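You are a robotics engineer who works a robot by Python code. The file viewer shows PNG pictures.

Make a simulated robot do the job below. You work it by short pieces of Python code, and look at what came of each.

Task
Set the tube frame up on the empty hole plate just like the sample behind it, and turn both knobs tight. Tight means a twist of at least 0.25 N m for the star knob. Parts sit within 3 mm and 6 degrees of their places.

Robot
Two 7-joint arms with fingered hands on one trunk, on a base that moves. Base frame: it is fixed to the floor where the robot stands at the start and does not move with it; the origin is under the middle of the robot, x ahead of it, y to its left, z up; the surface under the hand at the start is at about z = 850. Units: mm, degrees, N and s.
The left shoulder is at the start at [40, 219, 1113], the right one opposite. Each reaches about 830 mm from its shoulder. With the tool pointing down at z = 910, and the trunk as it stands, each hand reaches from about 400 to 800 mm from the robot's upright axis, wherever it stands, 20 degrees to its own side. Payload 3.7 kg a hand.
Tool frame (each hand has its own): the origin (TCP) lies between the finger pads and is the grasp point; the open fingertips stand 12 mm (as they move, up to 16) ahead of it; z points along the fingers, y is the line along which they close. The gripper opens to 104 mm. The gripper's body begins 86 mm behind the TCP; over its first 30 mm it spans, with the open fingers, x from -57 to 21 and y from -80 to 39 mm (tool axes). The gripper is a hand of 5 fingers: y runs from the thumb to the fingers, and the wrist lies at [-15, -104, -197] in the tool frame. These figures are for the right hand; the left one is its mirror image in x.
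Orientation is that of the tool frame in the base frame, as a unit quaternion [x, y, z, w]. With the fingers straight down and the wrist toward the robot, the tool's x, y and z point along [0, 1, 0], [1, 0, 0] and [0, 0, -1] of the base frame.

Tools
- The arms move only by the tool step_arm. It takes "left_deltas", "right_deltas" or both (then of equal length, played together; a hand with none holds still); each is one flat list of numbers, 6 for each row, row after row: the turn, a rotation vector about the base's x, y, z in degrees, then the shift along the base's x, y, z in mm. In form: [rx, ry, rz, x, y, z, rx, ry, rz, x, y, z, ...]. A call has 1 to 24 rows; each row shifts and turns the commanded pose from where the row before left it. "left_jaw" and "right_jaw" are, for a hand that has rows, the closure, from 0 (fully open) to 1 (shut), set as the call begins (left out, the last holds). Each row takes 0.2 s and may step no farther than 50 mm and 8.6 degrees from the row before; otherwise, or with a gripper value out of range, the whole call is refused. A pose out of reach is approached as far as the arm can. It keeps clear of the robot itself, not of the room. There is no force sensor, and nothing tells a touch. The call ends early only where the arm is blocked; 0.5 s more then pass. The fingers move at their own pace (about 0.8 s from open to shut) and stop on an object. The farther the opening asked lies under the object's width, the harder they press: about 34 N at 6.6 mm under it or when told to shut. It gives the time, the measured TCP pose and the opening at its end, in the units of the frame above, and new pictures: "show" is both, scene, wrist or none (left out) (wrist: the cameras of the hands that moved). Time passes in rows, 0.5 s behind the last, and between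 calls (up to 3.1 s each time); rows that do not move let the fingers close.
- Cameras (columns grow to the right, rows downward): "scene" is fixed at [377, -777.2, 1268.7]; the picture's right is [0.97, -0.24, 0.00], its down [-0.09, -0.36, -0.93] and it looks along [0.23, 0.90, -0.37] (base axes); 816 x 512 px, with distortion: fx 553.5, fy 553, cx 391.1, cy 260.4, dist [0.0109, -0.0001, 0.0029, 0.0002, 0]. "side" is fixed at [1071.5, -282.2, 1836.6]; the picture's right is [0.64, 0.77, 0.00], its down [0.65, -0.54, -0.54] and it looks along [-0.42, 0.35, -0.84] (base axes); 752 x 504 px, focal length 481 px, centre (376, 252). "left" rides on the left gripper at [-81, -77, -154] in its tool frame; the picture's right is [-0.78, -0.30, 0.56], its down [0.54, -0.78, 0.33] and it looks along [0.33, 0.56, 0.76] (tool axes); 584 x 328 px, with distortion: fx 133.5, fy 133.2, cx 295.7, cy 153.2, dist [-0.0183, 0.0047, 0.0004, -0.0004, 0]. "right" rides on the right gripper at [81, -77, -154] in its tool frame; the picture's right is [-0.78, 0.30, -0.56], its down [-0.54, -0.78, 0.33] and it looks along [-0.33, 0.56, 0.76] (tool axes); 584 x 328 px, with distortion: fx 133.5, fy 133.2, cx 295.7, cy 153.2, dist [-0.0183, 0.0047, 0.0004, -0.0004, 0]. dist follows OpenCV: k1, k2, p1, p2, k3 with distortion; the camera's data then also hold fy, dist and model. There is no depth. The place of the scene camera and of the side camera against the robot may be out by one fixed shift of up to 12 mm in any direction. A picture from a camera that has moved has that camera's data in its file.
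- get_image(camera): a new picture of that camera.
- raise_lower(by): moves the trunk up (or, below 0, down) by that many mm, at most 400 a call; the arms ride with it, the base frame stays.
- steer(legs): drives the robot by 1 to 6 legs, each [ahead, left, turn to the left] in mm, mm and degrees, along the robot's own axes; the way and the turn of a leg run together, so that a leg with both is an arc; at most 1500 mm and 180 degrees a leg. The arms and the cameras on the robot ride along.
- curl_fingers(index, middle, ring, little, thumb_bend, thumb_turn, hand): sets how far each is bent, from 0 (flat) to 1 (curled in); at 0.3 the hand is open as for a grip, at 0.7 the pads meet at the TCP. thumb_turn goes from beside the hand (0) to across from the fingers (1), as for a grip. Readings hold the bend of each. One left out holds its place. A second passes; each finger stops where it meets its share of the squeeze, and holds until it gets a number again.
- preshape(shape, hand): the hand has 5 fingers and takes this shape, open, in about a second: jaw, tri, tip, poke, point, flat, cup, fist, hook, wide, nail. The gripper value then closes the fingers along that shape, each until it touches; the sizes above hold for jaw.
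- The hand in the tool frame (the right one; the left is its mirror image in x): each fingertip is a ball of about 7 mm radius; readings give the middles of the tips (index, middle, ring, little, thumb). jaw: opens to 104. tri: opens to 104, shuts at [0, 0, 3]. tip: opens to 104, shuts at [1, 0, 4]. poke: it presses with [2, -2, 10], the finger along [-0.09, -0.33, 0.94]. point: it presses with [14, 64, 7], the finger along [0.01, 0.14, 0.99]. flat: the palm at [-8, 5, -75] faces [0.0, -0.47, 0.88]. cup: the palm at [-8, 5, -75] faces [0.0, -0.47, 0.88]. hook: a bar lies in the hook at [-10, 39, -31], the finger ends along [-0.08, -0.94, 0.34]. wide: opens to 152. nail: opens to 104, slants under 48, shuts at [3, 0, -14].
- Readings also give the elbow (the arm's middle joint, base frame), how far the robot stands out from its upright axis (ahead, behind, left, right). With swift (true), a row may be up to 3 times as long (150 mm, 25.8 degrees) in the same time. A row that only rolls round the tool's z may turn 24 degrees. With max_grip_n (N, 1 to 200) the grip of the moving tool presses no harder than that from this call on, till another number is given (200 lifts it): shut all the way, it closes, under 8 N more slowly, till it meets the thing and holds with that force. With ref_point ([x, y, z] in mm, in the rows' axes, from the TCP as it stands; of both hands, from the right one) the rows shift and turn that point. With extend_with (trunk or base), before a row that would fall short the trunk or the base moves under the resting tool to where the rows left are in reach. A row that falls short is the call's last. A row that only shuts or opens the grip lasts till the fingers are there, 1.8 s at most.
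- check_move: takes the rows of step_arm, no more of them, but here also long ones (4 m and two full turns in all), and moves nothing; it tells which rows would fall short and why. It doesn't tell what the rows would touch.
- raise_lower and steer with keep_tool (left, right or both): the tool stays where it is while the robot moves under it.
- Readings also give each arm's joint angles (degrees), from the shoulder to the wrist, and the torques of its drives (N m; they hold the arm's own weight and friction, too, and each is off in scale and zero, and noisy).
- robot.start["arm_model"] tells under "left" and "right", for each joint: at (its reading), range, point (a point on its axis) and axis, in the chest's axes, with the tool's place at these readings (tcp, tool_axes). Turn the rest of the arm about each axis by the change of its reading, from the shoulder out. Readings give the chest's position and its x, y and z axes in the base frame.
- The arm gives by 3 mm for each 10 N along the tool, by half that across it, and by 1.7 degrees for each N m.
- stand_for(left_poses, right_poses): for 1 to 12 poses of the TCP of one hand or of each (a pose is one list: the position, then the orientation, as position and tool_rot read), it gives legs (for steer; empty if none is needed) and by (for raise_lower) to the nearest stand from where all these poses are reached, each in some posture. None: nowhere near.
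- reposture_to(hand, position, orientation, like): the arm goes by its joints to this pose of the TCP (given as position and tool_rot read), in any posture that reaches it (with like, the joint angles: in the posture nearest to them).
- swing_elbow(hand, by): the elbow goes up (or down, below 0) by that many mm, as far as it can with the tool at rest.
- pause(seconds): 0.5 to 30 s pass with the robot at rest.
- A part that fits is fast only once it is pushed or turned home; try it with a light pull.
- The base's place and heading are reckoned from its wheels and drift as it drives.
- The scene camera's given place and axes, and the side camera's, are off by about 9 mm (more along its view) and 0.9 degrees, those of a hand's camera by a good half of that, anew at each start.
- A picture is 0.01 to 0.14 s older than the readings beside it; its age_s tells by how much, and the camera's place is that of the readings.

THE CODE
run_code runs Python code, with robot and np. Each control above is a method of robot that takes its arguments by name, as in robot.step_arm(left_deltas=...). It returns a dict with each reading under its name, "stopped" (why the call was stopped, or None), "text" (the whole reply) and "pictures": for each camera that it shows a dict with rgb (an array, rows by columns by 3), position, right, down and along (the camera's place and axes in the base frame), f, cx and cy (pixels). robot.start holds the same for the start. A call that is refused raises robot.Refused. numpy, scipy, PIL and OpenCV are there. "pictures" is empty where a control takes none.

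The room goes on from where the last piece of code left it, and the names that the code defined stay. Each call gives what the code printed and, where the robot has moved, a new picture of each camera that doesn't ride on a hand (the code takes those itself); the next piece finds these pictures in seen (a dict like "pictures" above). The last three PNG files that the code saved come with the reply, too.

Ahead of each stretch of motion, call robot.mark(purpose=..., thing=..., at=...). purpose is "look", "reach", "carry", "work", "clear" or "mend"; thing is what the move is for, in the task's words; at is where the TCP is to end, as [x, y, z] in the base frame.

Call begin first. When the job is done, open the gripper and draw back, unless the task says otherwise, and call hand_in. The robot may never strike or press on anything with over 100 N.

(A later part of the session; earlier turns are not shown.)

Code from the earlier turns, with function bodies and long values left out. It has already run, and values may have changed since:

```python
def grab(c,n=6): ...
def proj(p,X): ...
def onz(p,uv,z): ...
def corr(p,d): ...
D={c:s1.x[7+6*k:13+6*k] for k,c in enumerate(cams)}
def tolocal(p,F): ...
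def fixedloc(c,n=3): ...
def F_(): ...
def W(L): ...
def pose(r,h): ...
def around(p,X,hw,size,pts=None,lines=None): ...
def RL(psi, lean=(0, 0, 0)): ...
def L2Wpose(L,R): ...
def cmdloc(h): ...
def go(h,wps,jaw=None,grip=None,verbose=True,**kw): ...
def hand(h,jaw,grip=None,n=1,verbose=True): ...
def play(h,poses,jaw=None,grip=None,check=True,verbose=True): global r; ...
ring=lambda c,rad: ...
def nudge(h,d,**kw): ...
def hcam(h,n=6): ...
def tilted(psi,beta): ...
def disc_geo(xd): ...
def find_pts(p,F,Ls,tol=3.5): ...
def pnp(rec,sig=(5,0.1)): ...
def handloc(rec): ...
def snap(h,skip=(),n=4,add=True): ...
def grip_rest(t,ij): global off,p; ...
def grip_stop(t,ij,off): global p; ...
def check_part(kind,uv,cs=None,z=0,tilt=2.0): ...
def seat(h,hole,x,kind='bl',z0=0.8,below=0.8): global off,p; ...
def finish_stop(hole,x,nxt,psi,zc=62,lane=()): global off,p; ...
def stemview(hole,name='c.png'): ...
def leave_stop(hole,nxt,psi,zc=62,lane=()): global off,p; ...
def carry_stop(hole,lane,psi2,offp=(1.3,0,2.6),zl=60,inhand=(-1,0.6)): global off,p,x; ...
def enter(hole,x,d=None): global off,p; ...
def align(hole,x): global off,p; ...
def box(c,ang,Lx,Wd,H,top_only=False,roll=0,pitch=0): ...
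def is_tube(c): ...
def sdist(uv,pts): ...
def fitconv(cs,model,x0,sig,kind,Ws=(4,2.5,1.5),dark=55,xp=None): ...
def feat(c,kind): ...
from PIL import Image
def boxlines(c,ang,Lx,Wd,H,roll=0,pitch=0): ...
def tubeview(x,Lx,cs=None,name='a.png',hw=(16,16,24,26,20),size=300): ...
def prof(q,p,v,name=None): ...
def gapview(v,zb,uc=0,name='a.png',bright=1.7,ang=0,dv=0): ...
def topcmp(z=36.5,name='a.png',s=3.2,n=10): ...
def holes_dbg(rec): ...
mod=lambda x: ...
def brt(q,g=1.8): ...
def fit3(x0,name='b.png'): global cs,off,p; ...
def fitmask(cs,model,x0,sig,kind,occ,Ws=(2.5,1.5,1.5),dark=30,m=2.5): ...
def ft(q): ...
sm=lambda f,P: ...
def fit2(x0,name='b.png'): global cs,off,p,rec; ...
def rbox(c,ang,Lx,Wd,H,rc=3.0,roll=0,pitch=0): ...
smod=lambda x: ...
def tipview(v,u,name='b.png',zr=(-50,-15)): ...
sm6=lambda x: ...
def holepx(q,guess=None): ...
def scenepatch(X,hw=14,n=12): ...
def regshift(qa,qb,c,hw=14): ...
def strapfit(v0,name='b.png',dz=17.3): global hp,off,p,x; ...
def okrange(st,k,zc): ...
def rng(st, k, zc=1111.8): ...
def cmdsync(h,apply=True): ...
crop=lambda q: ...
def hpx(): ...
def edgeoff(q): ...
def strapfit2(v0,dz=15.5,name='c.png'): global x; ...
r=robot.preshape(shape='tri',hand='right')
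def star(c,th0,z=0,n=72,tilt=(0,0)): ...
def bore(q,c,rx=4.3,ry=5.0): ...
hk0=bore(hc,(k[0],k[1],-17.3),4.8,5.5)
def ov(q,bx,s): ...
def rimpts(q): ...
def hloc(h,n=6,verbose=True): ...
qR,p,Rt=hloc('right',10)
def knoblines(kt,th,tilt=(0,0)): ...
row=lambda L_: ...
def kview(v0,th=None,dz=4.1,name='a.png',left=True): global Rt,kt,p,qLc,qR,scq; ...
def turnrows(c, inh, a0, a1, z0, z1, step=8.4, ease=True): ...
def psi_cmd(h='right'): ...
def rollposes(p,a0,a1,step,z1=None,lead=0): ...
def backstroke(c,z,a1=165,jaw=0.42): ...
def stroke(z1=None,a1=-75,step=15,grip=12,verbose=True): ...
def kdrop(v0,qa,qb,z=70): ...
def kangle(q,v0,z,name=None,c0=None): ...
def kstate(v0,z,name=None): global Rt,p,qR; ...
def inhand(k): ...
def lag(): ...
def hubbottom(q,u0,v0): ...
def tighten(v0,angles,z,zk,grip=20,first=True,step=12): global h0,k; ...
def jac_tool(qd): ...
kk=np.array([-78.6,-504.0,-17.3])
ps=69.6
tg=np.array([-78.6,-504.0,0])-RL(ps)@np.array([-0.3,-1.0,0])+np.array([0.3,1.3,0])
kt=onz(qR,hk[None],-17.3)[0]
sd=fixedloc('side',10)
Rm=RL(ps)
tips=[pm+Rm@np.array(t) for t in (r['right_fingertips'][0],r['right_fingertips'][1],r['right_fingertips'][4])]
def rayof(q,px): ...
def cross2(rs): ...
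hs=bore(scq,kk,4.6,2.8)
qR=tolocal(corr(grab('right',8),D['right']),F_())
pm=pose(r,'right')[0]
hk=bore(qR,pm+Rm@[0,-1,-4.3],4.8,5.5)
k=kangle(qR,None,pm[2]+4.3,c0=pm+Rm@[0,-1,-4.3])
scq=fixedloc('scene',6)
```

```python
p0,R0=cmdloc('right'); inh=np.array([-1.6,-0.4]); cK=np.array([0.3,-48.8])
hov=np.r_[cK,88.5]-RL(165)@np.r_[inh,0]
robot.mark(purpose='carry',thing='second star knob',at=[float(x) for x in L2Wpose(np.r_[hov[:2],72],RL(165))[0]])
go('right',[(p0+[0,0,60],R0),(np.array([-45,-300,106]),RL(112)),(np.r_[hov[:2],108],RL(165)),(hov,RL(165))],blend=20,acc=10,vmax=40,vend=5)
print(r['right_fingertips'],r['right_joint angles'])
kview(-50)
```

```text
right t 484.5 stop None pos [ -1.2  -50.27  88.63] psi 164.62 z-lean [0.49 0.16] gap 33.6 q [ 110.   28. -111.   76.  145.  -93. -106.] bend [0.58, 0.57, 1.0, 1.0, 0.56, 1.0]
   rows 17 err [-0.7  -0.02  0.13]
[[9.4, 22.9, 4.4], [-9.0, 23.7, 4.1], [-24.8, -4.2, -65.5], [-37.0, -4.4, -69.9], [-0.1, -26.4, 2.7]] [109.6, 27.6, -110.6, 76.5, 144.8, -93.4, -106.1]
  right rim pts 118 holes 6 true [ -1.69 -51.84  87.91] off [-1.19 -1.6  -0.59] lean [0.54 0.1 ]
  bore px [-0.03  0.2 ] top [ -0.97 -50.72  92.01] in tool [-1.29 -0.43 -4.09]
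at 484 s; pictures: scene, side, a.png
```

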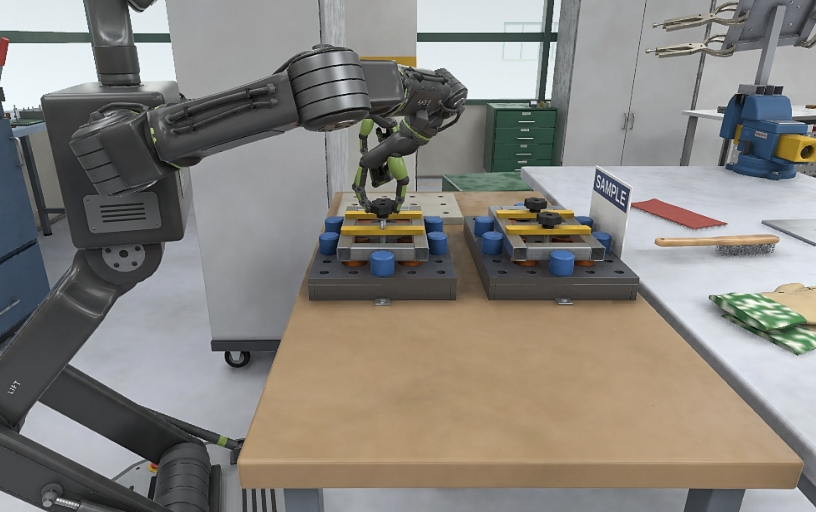

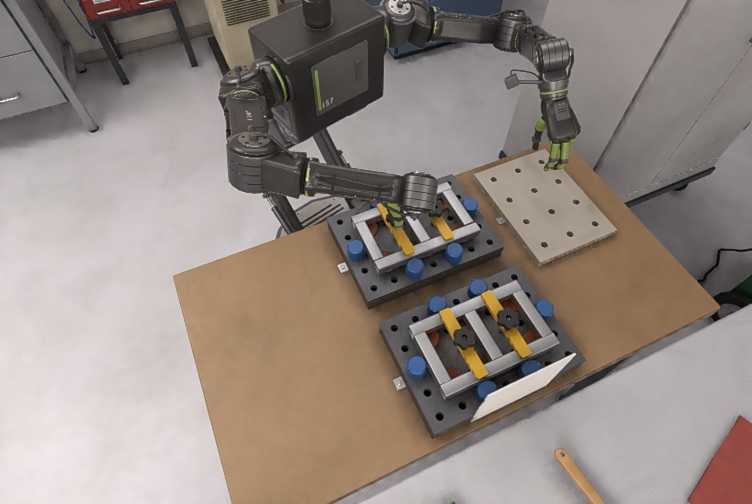

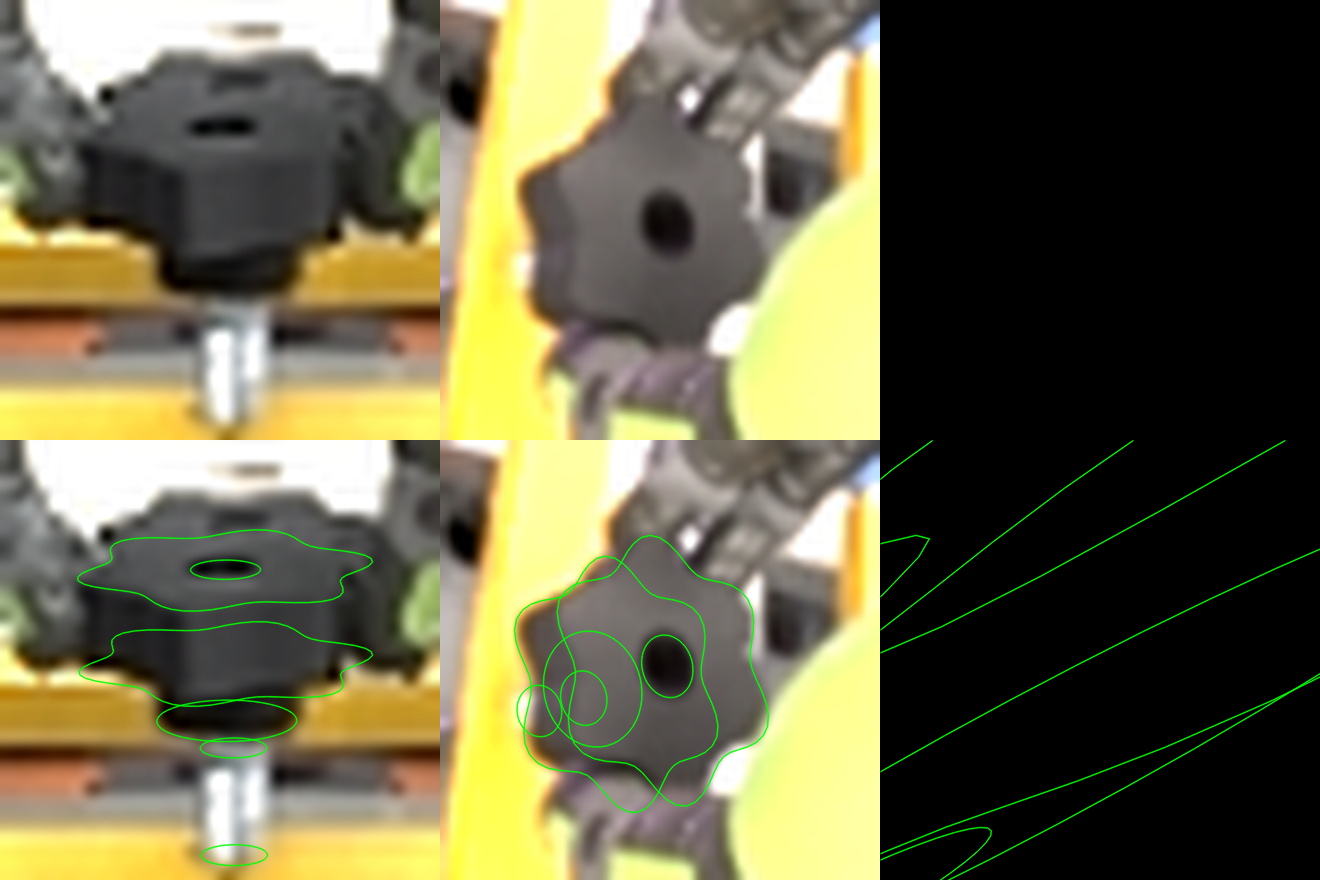

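```python
cK=cK+[0.85,0.6]
b=np.r_[cK,0]-RL(165)@np.r_[inh,0]
play('right',[L2Wpose(np.r_[b[:2],z_],RL(165)) for z_ in (87.0,85.5,83.5,81.5,79.5)])
print(r['right_fingertips'])
kview(-50)
```

```text
right t 485.7 stop None pos [ -0.07 -49.05  79.43] psi 164.62 z-lean [0.33 0.16] gap 33.6 q [ 108.   27. -111.   76.  144.  -93. -107.] bend [0.58, 0.57, 1.0, 1.0, 0.56, 1.0]
   rows 5 err [-0.42  0.59 -0.07]
[[9.4, 22.9, 4.4], [-9.0, 23.7, 4.1], [-24.8, -4.2, -65.5], [-37.0, -4.4, -69.9], [-0.1, -26.4, 2.7]]
  right rim pts 117 holes 6 true [  0.11 -50.68  78.46] off [-0.24 -1.04 -1.04] lean [0.45 0.16]
  bore px [ 0.02 -0.02] top [  0.52 -49.52  82.56] in tool [-1.25 -0.11 -4.09]
at 486 s; pictures: scene, side, a.png
```

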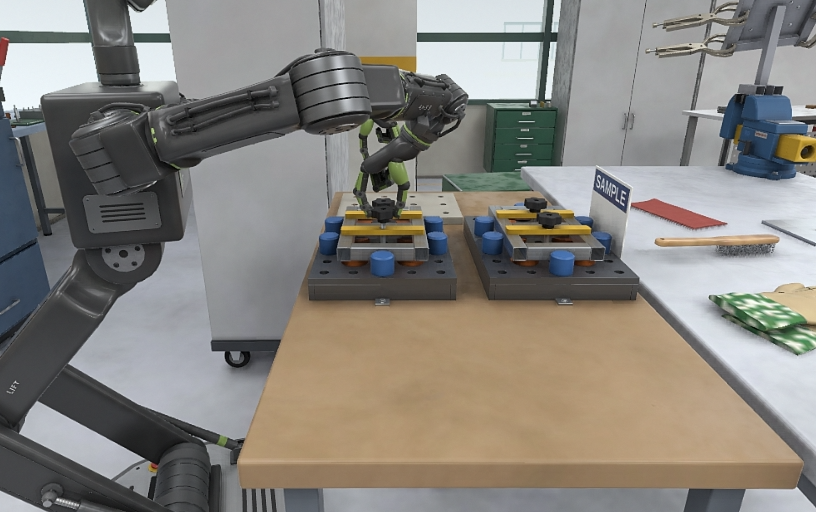

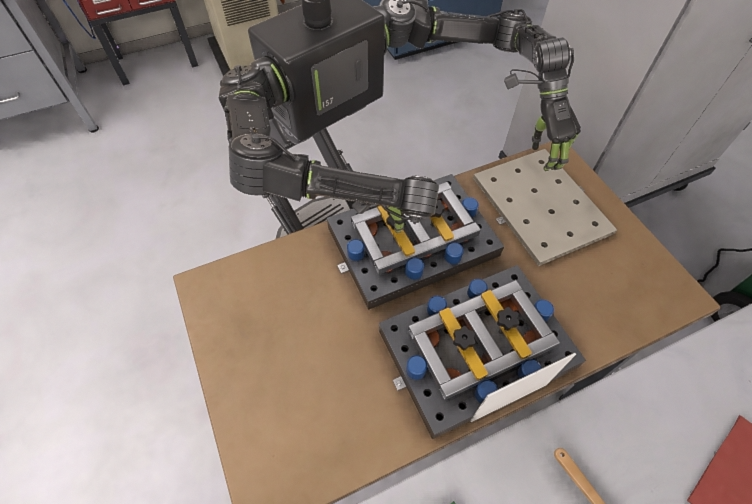

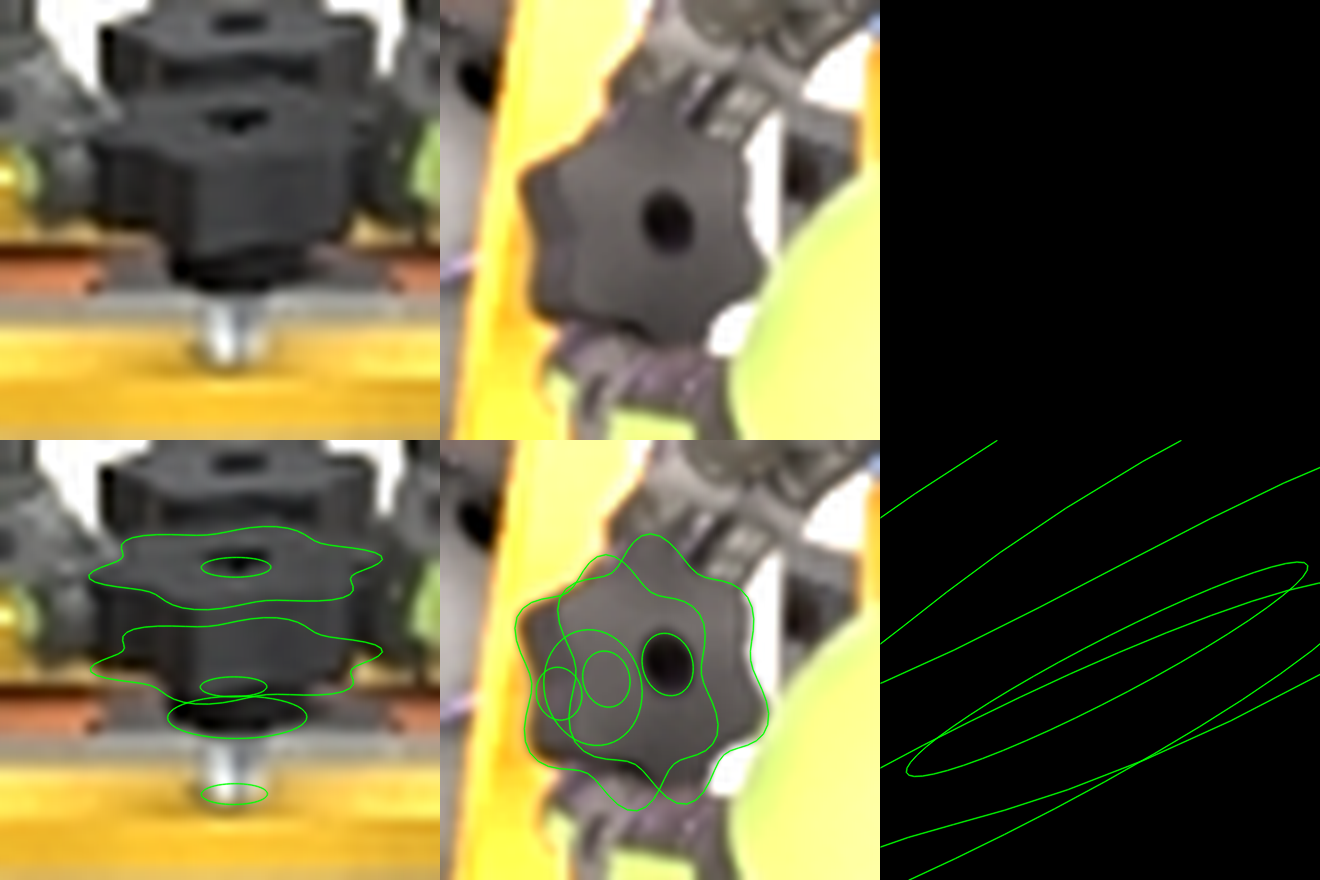

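```python
inh=np.array([-1.2,-0.3]); cK=cK+[-0.4,-0.4]
b=np.r_[cK,0]-RL(165)@np.r_[inh,0]
robot.mark(purpose='work',thing='second star knob',at=[float(x) for x in L2Wpose(np.r_[cK,70],RL(-75))[0]])
dn=[L2Wpose(np.r_[b[:2],z_],RL(165)) for z_ in (76.5,73.8,72.0,71.0)]
try:
    play('right',dn+turnrows(cK,inh,165,-75,71.0,70.0,step=14))
except robot.Refused as e:
    print('refused',e); play('right',dn+turnrows(cK,inh,165,-75,71.0,70.0,step=8.4))
k,im=kstate(-50,76.0)
kview(-50,dz=4.5)
```

```text
right t 490.8 stop None pos [  1.26 -49.02  71.83] psi -74.83 z-lean [ 0.14 -0.08] gap 34.3 q [ 122.   10. -122.   95.  109. -100.  160.] bend [0.58, 0.58, 1.0, 1.0, 0.56, 1.0]
   rows 23 err [-0.72 -0.44  1.83]
   knob th 14.4 14.5 centre [ -0.25 -50.03  76.  ] | hand true [  1.2 -49.9  70.4] psi -74.92 cmd -75.0 | in hand 29.3 tq [-0.35, 0.09, 0.07] tips [[8.2, 22.4, 4.7], [-9.0, 23.7, 4.1]] [-0.1, -26.4, 2.7]
  right rim pts 91 holes 5 true [  1.17 -49.91  70.45] off [-0.82 -1.33  0.45] lean [0.16 0.  ]
  bore px [ 0.67 -0.09] top [ -0.68 -50.72  74.95] in tool [-1.98  0.31 -4.51]
at 491 s; pictures: scene, side, a.png
```

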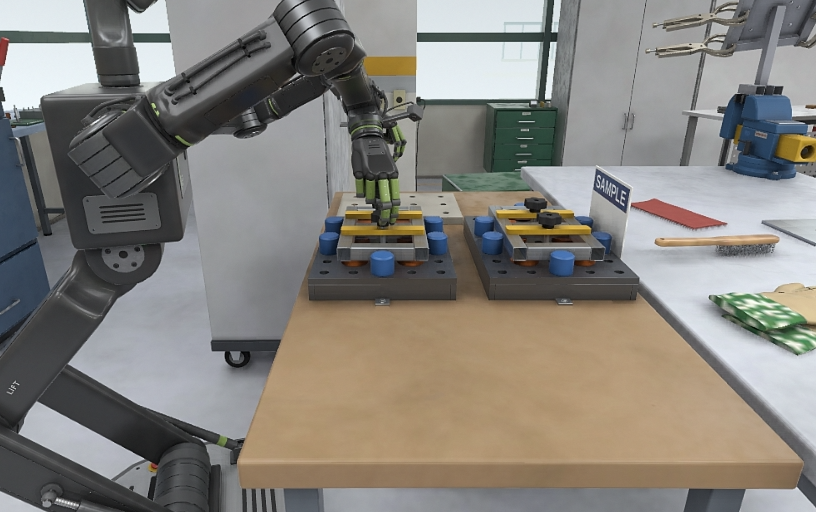

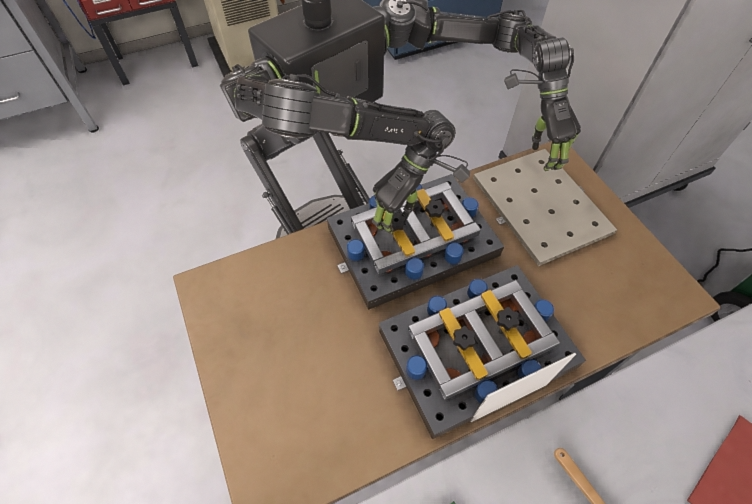

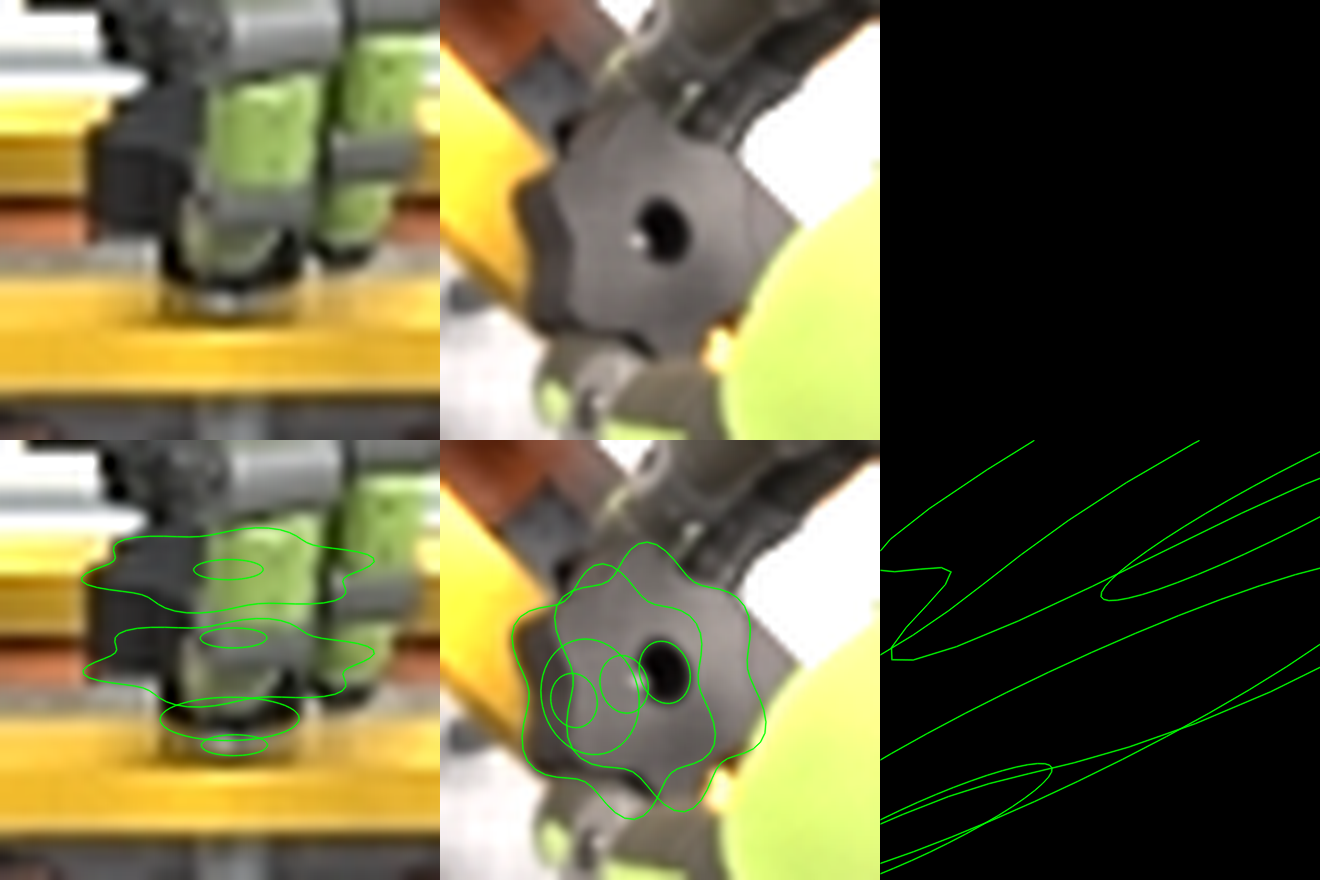

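```python
cT=(0.4,-48.8); z=70.0; zk=76.0; sc2=[]; ims=[]
for i in range(4):
    backstroke(cT,z)
    k,im=kstate(-50,zk); h0=inhand(k); scq=fixedloc('scene',8); sc2.append(scq)
    z-=0.9; zk-=0.9
    stroke(z)
    k,im=kstate(-50,zk); ims.append(im); d=(inhand(k)-h0+30)%60-30; ps=np.degrees(np.arctan2(Rt[1,1],Rt[0,1]))
    print('  slip %.1f lag %.2f'%(d,ps+75))
    if abs(d)>10 or ps+75>0.45: break
print([hubbottom(q,0,-50) for q in sc2])
Image.fromarray(np.vstack([np.hstack([around(brt(q,1.7),(0,-50,60),20,330,None,None) for q in sc2]),np.hstack(ims)])).save('b.png')
```

```text
right t 495.0 stop None pos [ -0.29 -48.18  68.33] psi 164.88 z-lean [0.24 0.08] gap 60.9 q [ 96.  29. -92.  76. 131. -99. -99.] bend [0.46, 0.47, 0.95, 0.97, 0.48, 1.0]
   rows 14 err [-0.69  0.62 -1.67]
   knob th 16.3 17.5 centre [ -0.59 -49.93  76.  ] | hand true [  0.6 -50.1  68.9] psi 164.92 cmd 165.0 | in hand 31.4 tq [0.63, -0.22, -0.05] tips [[8.0, 37.8, 3.8], [-8.5, 36.6, 4.0]] [0.1, -38.9, 3.5]
right t 500.0 stop None pos [ -0.08 -48.22  68.13] psi -75.29 z-lean [-0.22 -0.06] gap 35.4 q [ 119.   12. -119.   95.  107. -102.  162.] bend [0.57, 0.58, 1.0, 1.0, 0.55, 1.0]
   rows 18 err [-0.48  0.58 -0.97]
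   knob th 12.7 14.5 centre [ -0.21 -49.76  75.1 ] | hand true [ -0.5 -49.9  67.2] psi -75.14 cmd -75.0 | in hand 27.8 tq [0.26, -0.32, -0.02] tips [[8.8, 24.5, 3.9], [-8.9, 22.8, 4.5]] [0.2, -26.2, 3.0]
  slip -3.5 lag -0.14
right t 504.3 stop None pos [  0.03 -49.43  68.33] psi 164.88 z-lean [0.16 0.32] gap 60.5 q [ 95.  30. -91.  76. 130. -99. -99.] bend [0.47, 0.47, 0.95, 0.96, 0.47, 1.0]
   rows 14 err [-0.37 -0.63 -0.77]
   knob th 16.8 17.0 centre [ -0.43 -49.85  75.1 ] | hand true [  0.1 -50.8  67.6] psi 164.97 cmd 165.0 | in hand 31.8 tq [0.59, -0.09, 0.03] tips [[8.9, 37.4, 4.1], [-8.6, 36.6, 3.9]] [0.0, -39.5, 2.9]
right t 509.4 stop None pos [ -0.43 -50.07  66.73] psi -75.18 z-lean [0.08 0.14] gap 34.1 q [ 119.   11. -120.   95.  107. -102.  162.] bend [0.57, 0.57, 1.0, 1.0, 0.55, 1.0]
   rows 18 err [-0.83 -1.27 -1.47]
   knob th 17.0 17.5 centre [ -0.07 -49.92  74.2 ] | hand true [ -0.2 -50.   66.4] psi -75.23 cmd -75.0 | in hand 32.2 tq [-0.05, -0.65, -0.07] tips [[8.8, 23.4, 3.9], [-9.8, 24.0, 4.0]] [0.1, -25.6, 3.2]
  slip 0.4 lag -0.23
right t 513.6 stop None pos [ -0.07 -48.63  66.93] psi 165.13 z-lean [0.08 0.08] gap 61.5 q [ 94.  29. -91.  76. 130. -99. -99.] bend [0.46, 0.47, 0.95, 0.96, 0.47, 1.0]
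   rows 14 err [-0.47  0.17 -1.27]
   knob th 21.3 21.0 centre [  0.2 -50.   74.2] | hand true [ -0.5 -50.   65.3] psi 165.22 cmd 165.0 | in hand 36.1 tq [0.62, -0.12, 0.03] tips [[9.0, 37.8, 3.7], [-9.2, 36.9, 3.1]] [0.2, -38.2, 3.4]
right t 518.4 stop None pos [  0.68 -48.34  64.13] psi -75.29 z-lean [-0.25  0.05] gap 34.9 q [ 118.   11. -120.   95.  107. -101.  162.] bend [0.57, 0.58, 1.0, 1.0, 0.55, 1.0]
   rows 18 err [ 0.28  0.46 -3.17]
   knob th 20.7 18.5 centre [ -0.16 -49.36  73.3 ] | hand true [ -0.5 -49.5  64.2] psi -75.10 cmd -75.0 | in hand 35.8 tq [-0.08, -0.57, 0.01] tips [[9.0, 23.9, 3.9], [-10.5, 23.1, 2.5]] [0.5, -25.8, 2.6]
  slip -0.3 lag -0.10
right t 522.6 stop None pos [  0.58 -47.95  64.13] psi 164.88 z-lean [0.24 0.24] gap 59.7 q [  96.   29.  -93.   76.  131.  -98. -100.] bend [0.47, 0.47, 0.95, 0.96, 0.48, 1.0]
   rows 14 err [ 0.18  0.85 -3.17]
   knob th 22.0 20.0 centre [ -0.14 -50.41  73.3 ] | hand true [ -0.2 -49.5  64. ] psi 164.91 cmd 165.0 | in hand 37.1 tq [0.6, -0.14, 0.03] tips [[8.1, 36.9, 4.1], [-9.1, 38.4, 2.9]] [0.3, -36.9, 3.1]
right t 527.5 stop None pos [ -0.15 -47.93  63.73] psi -75.41 z-lean [-0.11 -0.03] gap 34.1 q [ 117.   12. -118.   95.  106. -103.  163.] bend [0.57, 0.57, 1.0, 1.0, 0.57, 1.0]
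   rows 18 err [-0.55  0.87 -2.67]
   knob th 29.1 29.5 centre [  0.16 -49.47  72.4 ] | hand true [ -0.1 -49.6  63.2] psi -75.44 cmd -75.0 | in hand 44.5 tq [-0.23, -0.41, 0.04] tips [[9.5, 23.7, 4.1], [-8.5, 23.8, 3.3]] [0.0, -25.8, 2.5]
  slip 7.4 lag -0.44
[np.float64(47.3), np.float64(47.0), np.float64(49.2), np.float64(47.2)]
at 528 s; pictures: scene, side, b.png
```

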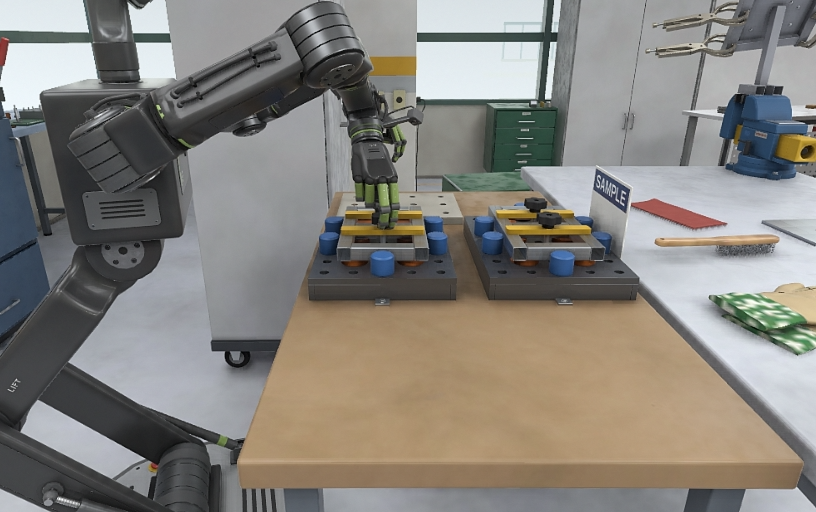

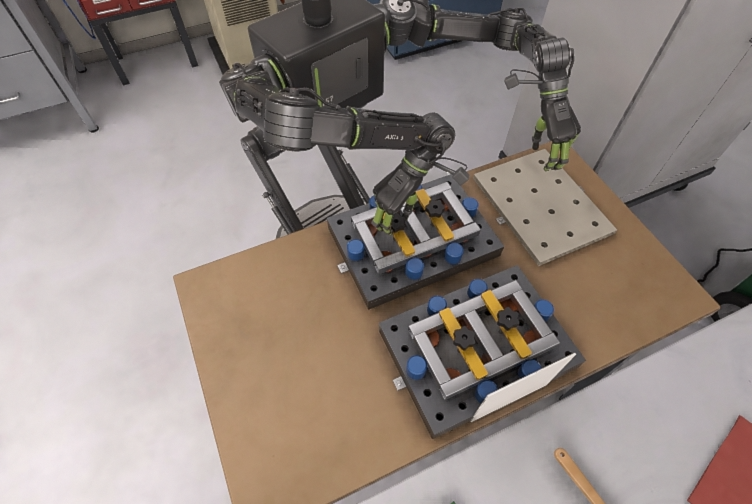

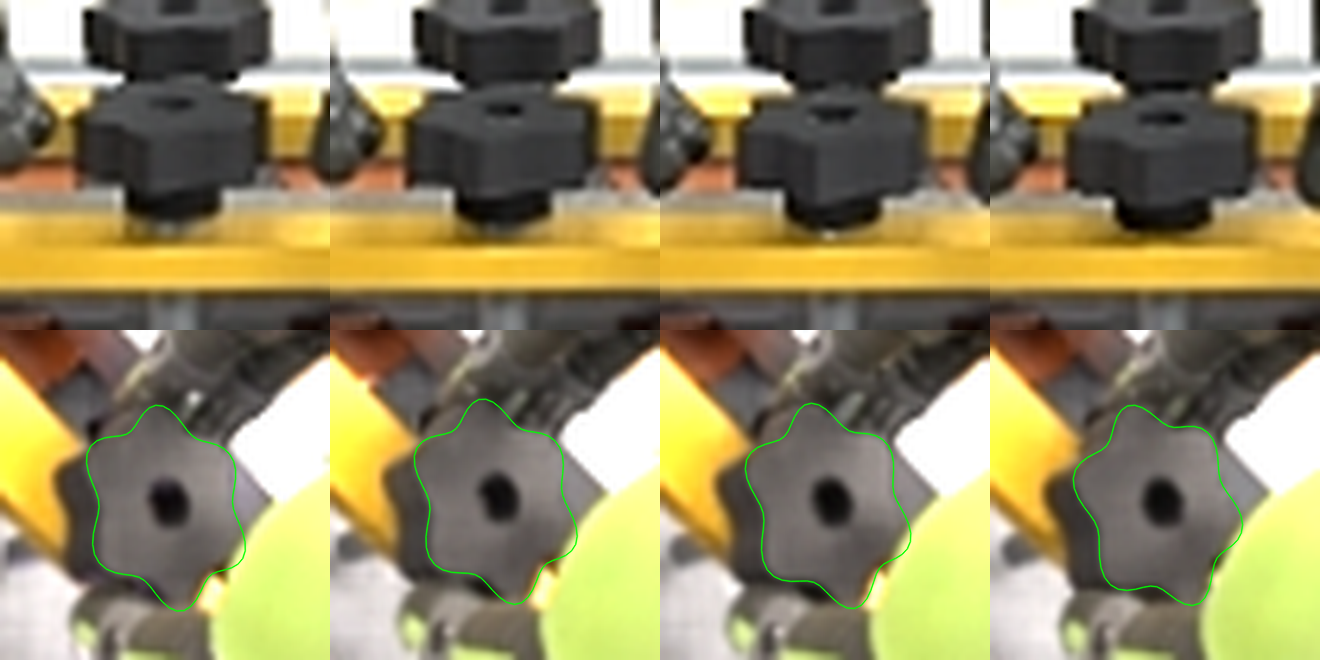

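```python
z=68.6; zk=72.4
backstroke(cT,z)
k,im=kstate(-50,zk); h0=inhand(k); ims=[im]
z-=0.9; zk-=0.9
stroke(z,step=14)
k,im=kstate(-50,zk); ims.append(im); d=(inhand(k)-h0+30)%60-30; ps=np.degrees(np.arctan2(Rt[1,1],Rt[0,1]))
print('  slip %.1f lag %.2f'%(d,ps+75))
Image.fromarray(np.hstack(ims)).save('b.png')
```

```text
right t 532.0 stop None pos [  1.42 -50.42  64.33] psi 164.88 z-lean [0.08 0.24] gap 59.9 q [ 95.  29. -91.  76. 130. -99. -99.] bend [0.47, 0.47, 0.95, 0.96, 0.47, 1.0]
   rows 14 err [ 1.02 -1.62 -4.27]
   knob th 29.3 27.0 centre [ -0.14 -50.15  72.4 ] | hand true [  0.2 -51.   64.6] psi 164.98 cmd 165.0 | in hand 44.3 tq [0.6, -0.03, -0.03] tips [[8.4, 36.1, 4.3], [-9.6, 36.8, 3.6]] [0.2, -37.9, 3.3]
right t 537.5 stop None pos [ -0.   -48.51  65.03] psi -75.18 z-lean [-0.08 -0.14] gap 33.4 q [ 117.   12. -117.   95.  105. -104.  163.] bend [0.58, 0.57, 1.0, 1.0, 0.56, 1.0]
   rows 20 err [-0.4   0.29 -2.67]
   knob th 26.9 27.5 centre [  0.08 -49.24  71.5 ] | hand true [  0.1 -49.5  63.9] psi -75.39 cmd -75.0 | in hand 42.3 tq [0.14, -0.74, -0.09] tips [[9.3, 23.0, 3.5], [-9.1, 23.6, 5.1]] [-0.1, -26.2, 3.9]
  slip -2.0 lag -0.39
at 538 s; pictures: scene, side, b.png
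```

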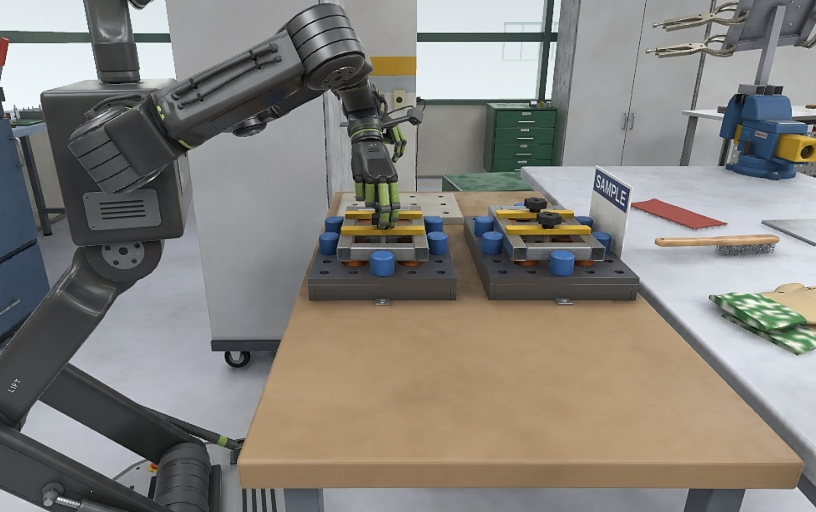

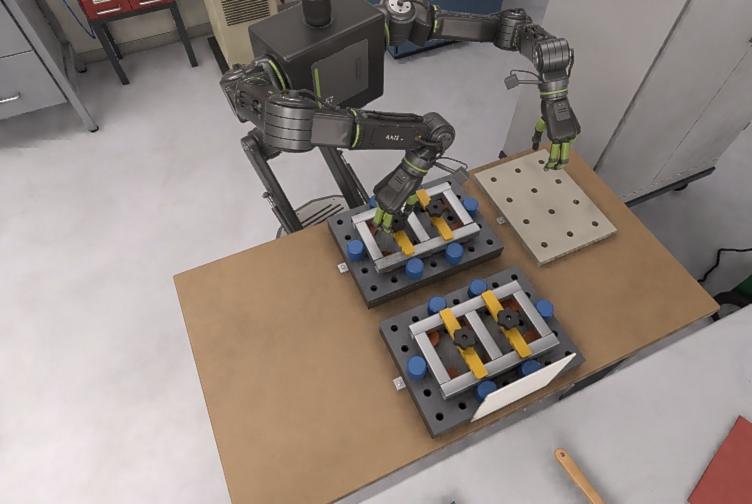

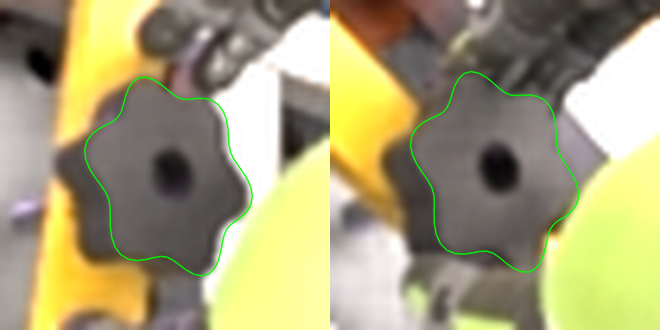

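```python
z=69.2; zk=71.5
backstroke(cT,z)
k,im=kstate(-50,zk); h0=inhand(k); ims=[im]
for i,a1 in enumerate((85,45,15,-15,-45,-75)):
    dz=abs(a1-psi_cmd())/360*1.4; z-=dz; zk-=dz
    play('right',rollposes(cmdloc('right')[0],psi_cmd(),a1,11,z,lead=1 if i==0 else 0),1.0,20)
    k,im=kstate(-50,zk); ims.append(im); d=(inhand(k)-h0+30)%60-30; ps=np.degrees(np.arctan2(Rt[1,1],Rt[0,1]))
    print('  slip %.1f lag %.2f'%(d,ps-a1), r['right_joint torques'])
    if abs(d)>16 or ps-a1>0.75 or abs(r['right_joint torques'][6])>0.4: break
Image.fromarray(np.hstack(ims[-4:])).save('b.png')
```

```text
right t 542.2 stop None pos [  0.07 -47.57  65.63] psi 164.78 z-lean [0.24 0.24] gap 60.8 q [  95.   29.  -90.   76.  130. -100.  -99.] bend [0.46, 0.47, 0.95, 0.96, 0.47, 1.0]
   rows 14 err [-0.33  1.23 -3.57]
   knob th 29.5 30.0 centre [  0.26 -50.06  71.5 ] | hand true [ -0.  -49.9  65.4] psi 164.89 cmd 165.0 | in hand 44.6 tq [0.65, -0.06, 0.03] tips [[8.3, 37.4, 4.4], [-8.7, 36.8, 3.5]] [0.5, -37.6, 3.5]
right t 545.8 stop None pos [ -0.73 -48.08  65.43] psi 85.14 z-lean [0.1  0.12] gap 30.3 q [ 102.   52. -100.  110.  107.  -51.  -16.] bend [0.58, 0.57, 1.0, 1.0, 0.58, 1.0]
   rows 10 err [-1.13  0.72 -3.46]
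   knob th 21.1 22.5 centre [  0.77 -49.58  71.19] | hand true [ -0.8 -49.4  64.6] psi 85.23 cmd 85.0 | in hand 55.9 tq [-0.1, 0.37, 0.06] tips [[8.7, 22.4, 4.3], [-8.4, 23.5, 4.7]] [-3.6, -26.0, 3.7]
  slip 11.3 lag 0.23 [13.01, 0.54, 6.75, -2.52, -0.1, 0.37, 0.06]
right t 547.2 stop None pos [ -0.37 -47.88  65.43] psi 45.54 z-lean [ 0.19 -0.17] gap 30.2 q [ 110.   50. -107.  124.   72.  -56.   51.] bend [0.58, 0.57, 1.0, 1.0, 0.58, 1.0]
   rows 5 err [-0.77  0.92 -3.3 ]
   knob th 41.7 42.5 centre [  0.55 -49.83  71.03] | hand true [ -0.7 -49.2  64.8] psi 45.68 cmd 45.0 | in hand 56.0 tq [-0.13, -0.33, 0.23] tips [[9.7, 21.9, 4.6], [-8.6, 23.7, 4.2]] [-3.6, -26.0, 3.7]
  slip 11.4 lag 0.68 [13.09, -0.96, 6.58, -2.32, -0.13, -0.33, 0.23]
right t 548.5 stop None pos [  0.74 -46.98  64.23] psi 15.82 z-lean [ 0.14 -0.21] gap 29.4 q [ 111.   41. -106.  126.   63.  -76.   89.] bend [0.58, 0.57, 1.0, 1.0, 0.58, 1.0]
   rows 4 err [ 0.34  1.82 -4.38]
   knob th 15.5 11.5 centre [ -1.05 -49.41  70.92] | hand true [ -0.  -48.8  64.8] psi 15.94 cmd 15.0 | in hand 59.6 tq [-0.18, -1.2, 0.33] tips [[9.5, 22.2, 4.1], [-8.6, 23.1, 3.7]] [-1.9, -26.1, 2.5]
  slip 14.9 lag 0.94 [12.88, 0.44, 5.13, -2.56, -0.18, -1.2, 0.33]
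at 548 s; pictures: scene, side, b.png
```

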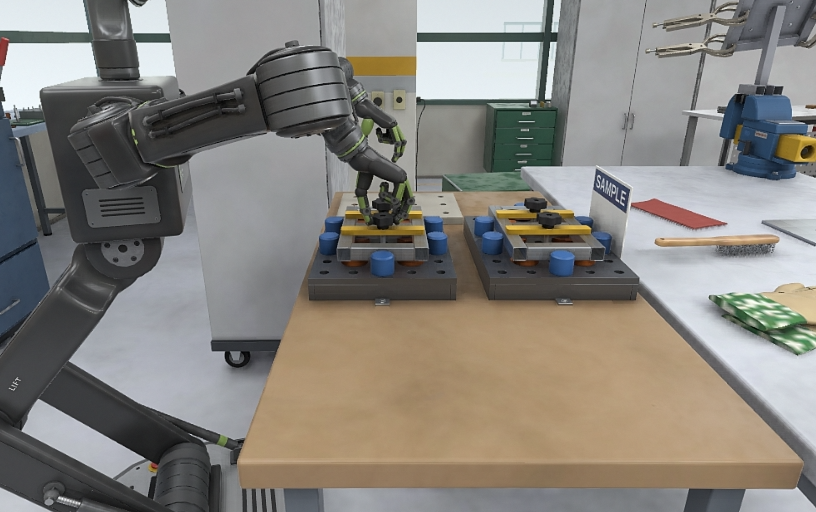

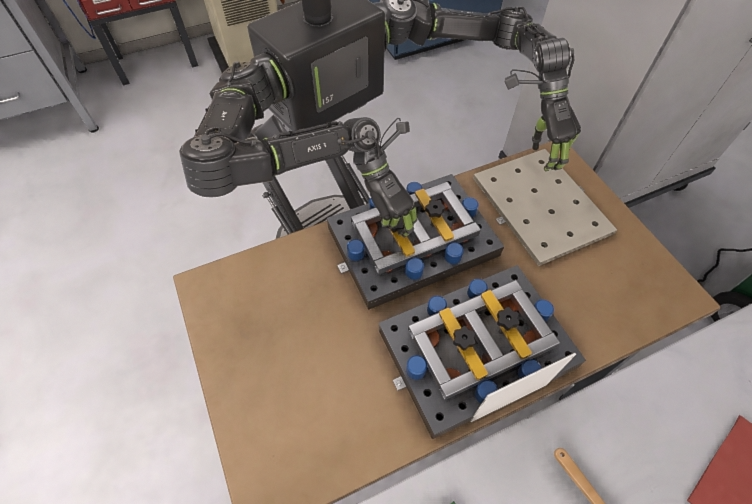

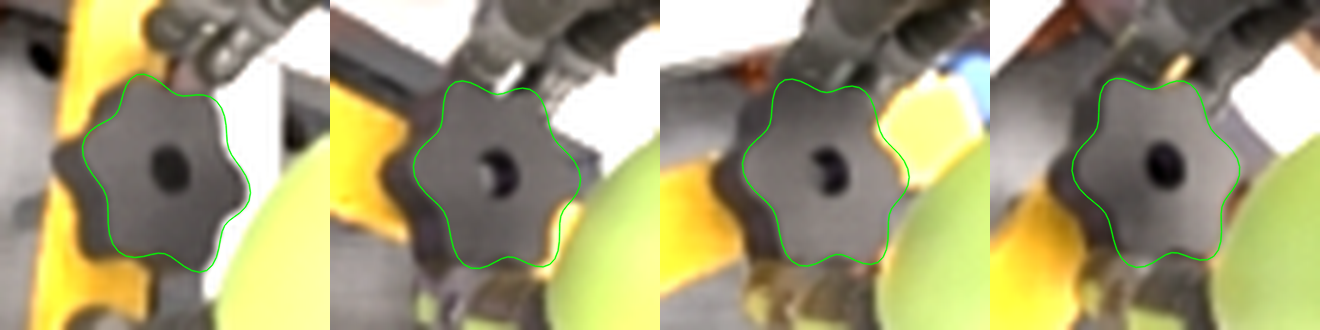

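```python
play('right',rollposes(cmdloc('right')[0],psi_cmd(),0,8,z-0.05),1.0,20)
k,im=kstate(-50,70.9); ims=[im]; rec2=dict(r); psl=np.degrees(np.arctan2(Rt[1,1],Rt[0,1]))
robot.mark(purpose='clear',thing='second star knob',at=[float(x) for x in L2Wpose(np.array([-150,-260,190]),RL(0))[0]])
hand('right',1-62/104,20)
k,im=kstate(-50,70.9); ims.append(im); psf=np.degrees(np.arctan2(Rt[1,1],Rt[0,1]))
J=jac_tool(r['right_joint angles']); dt=np.array(rec2['right_joint torques'])-np.array(r['right_joint torques'])
print('Fx,Fy,Mz',np.linalg.solve(J[4:][:,[0,1,5]],dt[4:]),'by give',(psl-psf)/1.7)
Image.fromarray(np.hstack(ims)).save('b.png')
topcmp(47)
```

```text
right t 549.4 stop None pos [ -0.2  -46.91  65.83] psi 1.04 z-lean [ 0.27 -0.21] gap 29.3 q [ 110.   36. -106.  124.   65.  -86.  104.] bend [0.59, 0.57, 1.0, 1.0, 0.58, 1.0]
   rows 3 err [-0.6   1.89 -2.73]
   knob th 3.6 5.5 centre [ -0.52 -49.38  70.9 ] | hand true [ -0.  -47.6  65.2] psi 1.16 cmd -0.0 | in hand 2.4 tq [0.12, -1.22, 0.49] tips [[9.5, 22.2, 4.1], [-8.3, 23.6, 4.2]] [-2.9, -25.7, 3.8]
right t 550.9 stop None pos [ -1.52 -49.42  65.13] psi -0.02 z-lean [-0.12 -0.34] gap 62.1 q [ 110.   35. -106.  124.   66.  -87.  105.] bend [0.46, 0.46, 0.96, 0.97, 0.46, 1.0]
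   rows 1 err [-1.92 -0.62 -3.43]
   knob th 6.6 5.0 centre [ -0.27 -49.79  70.9 ] | hand true [ -1.1 -49.3  65.2] psi -0.11 cmd -0.0 | in hand 6.7 tq [-0.71, -0.16, -0.03] tips [[9.6, 38.4, 4.2], [-8.2, 37.5, 4.2]] [0.1, -38.8, 3.6]
Fx,Fy,Mz [-3.41 -2.5   0.84] by give 0.7477783994997139
at 551 s; pictures: scene, side, b.png, a.png
```

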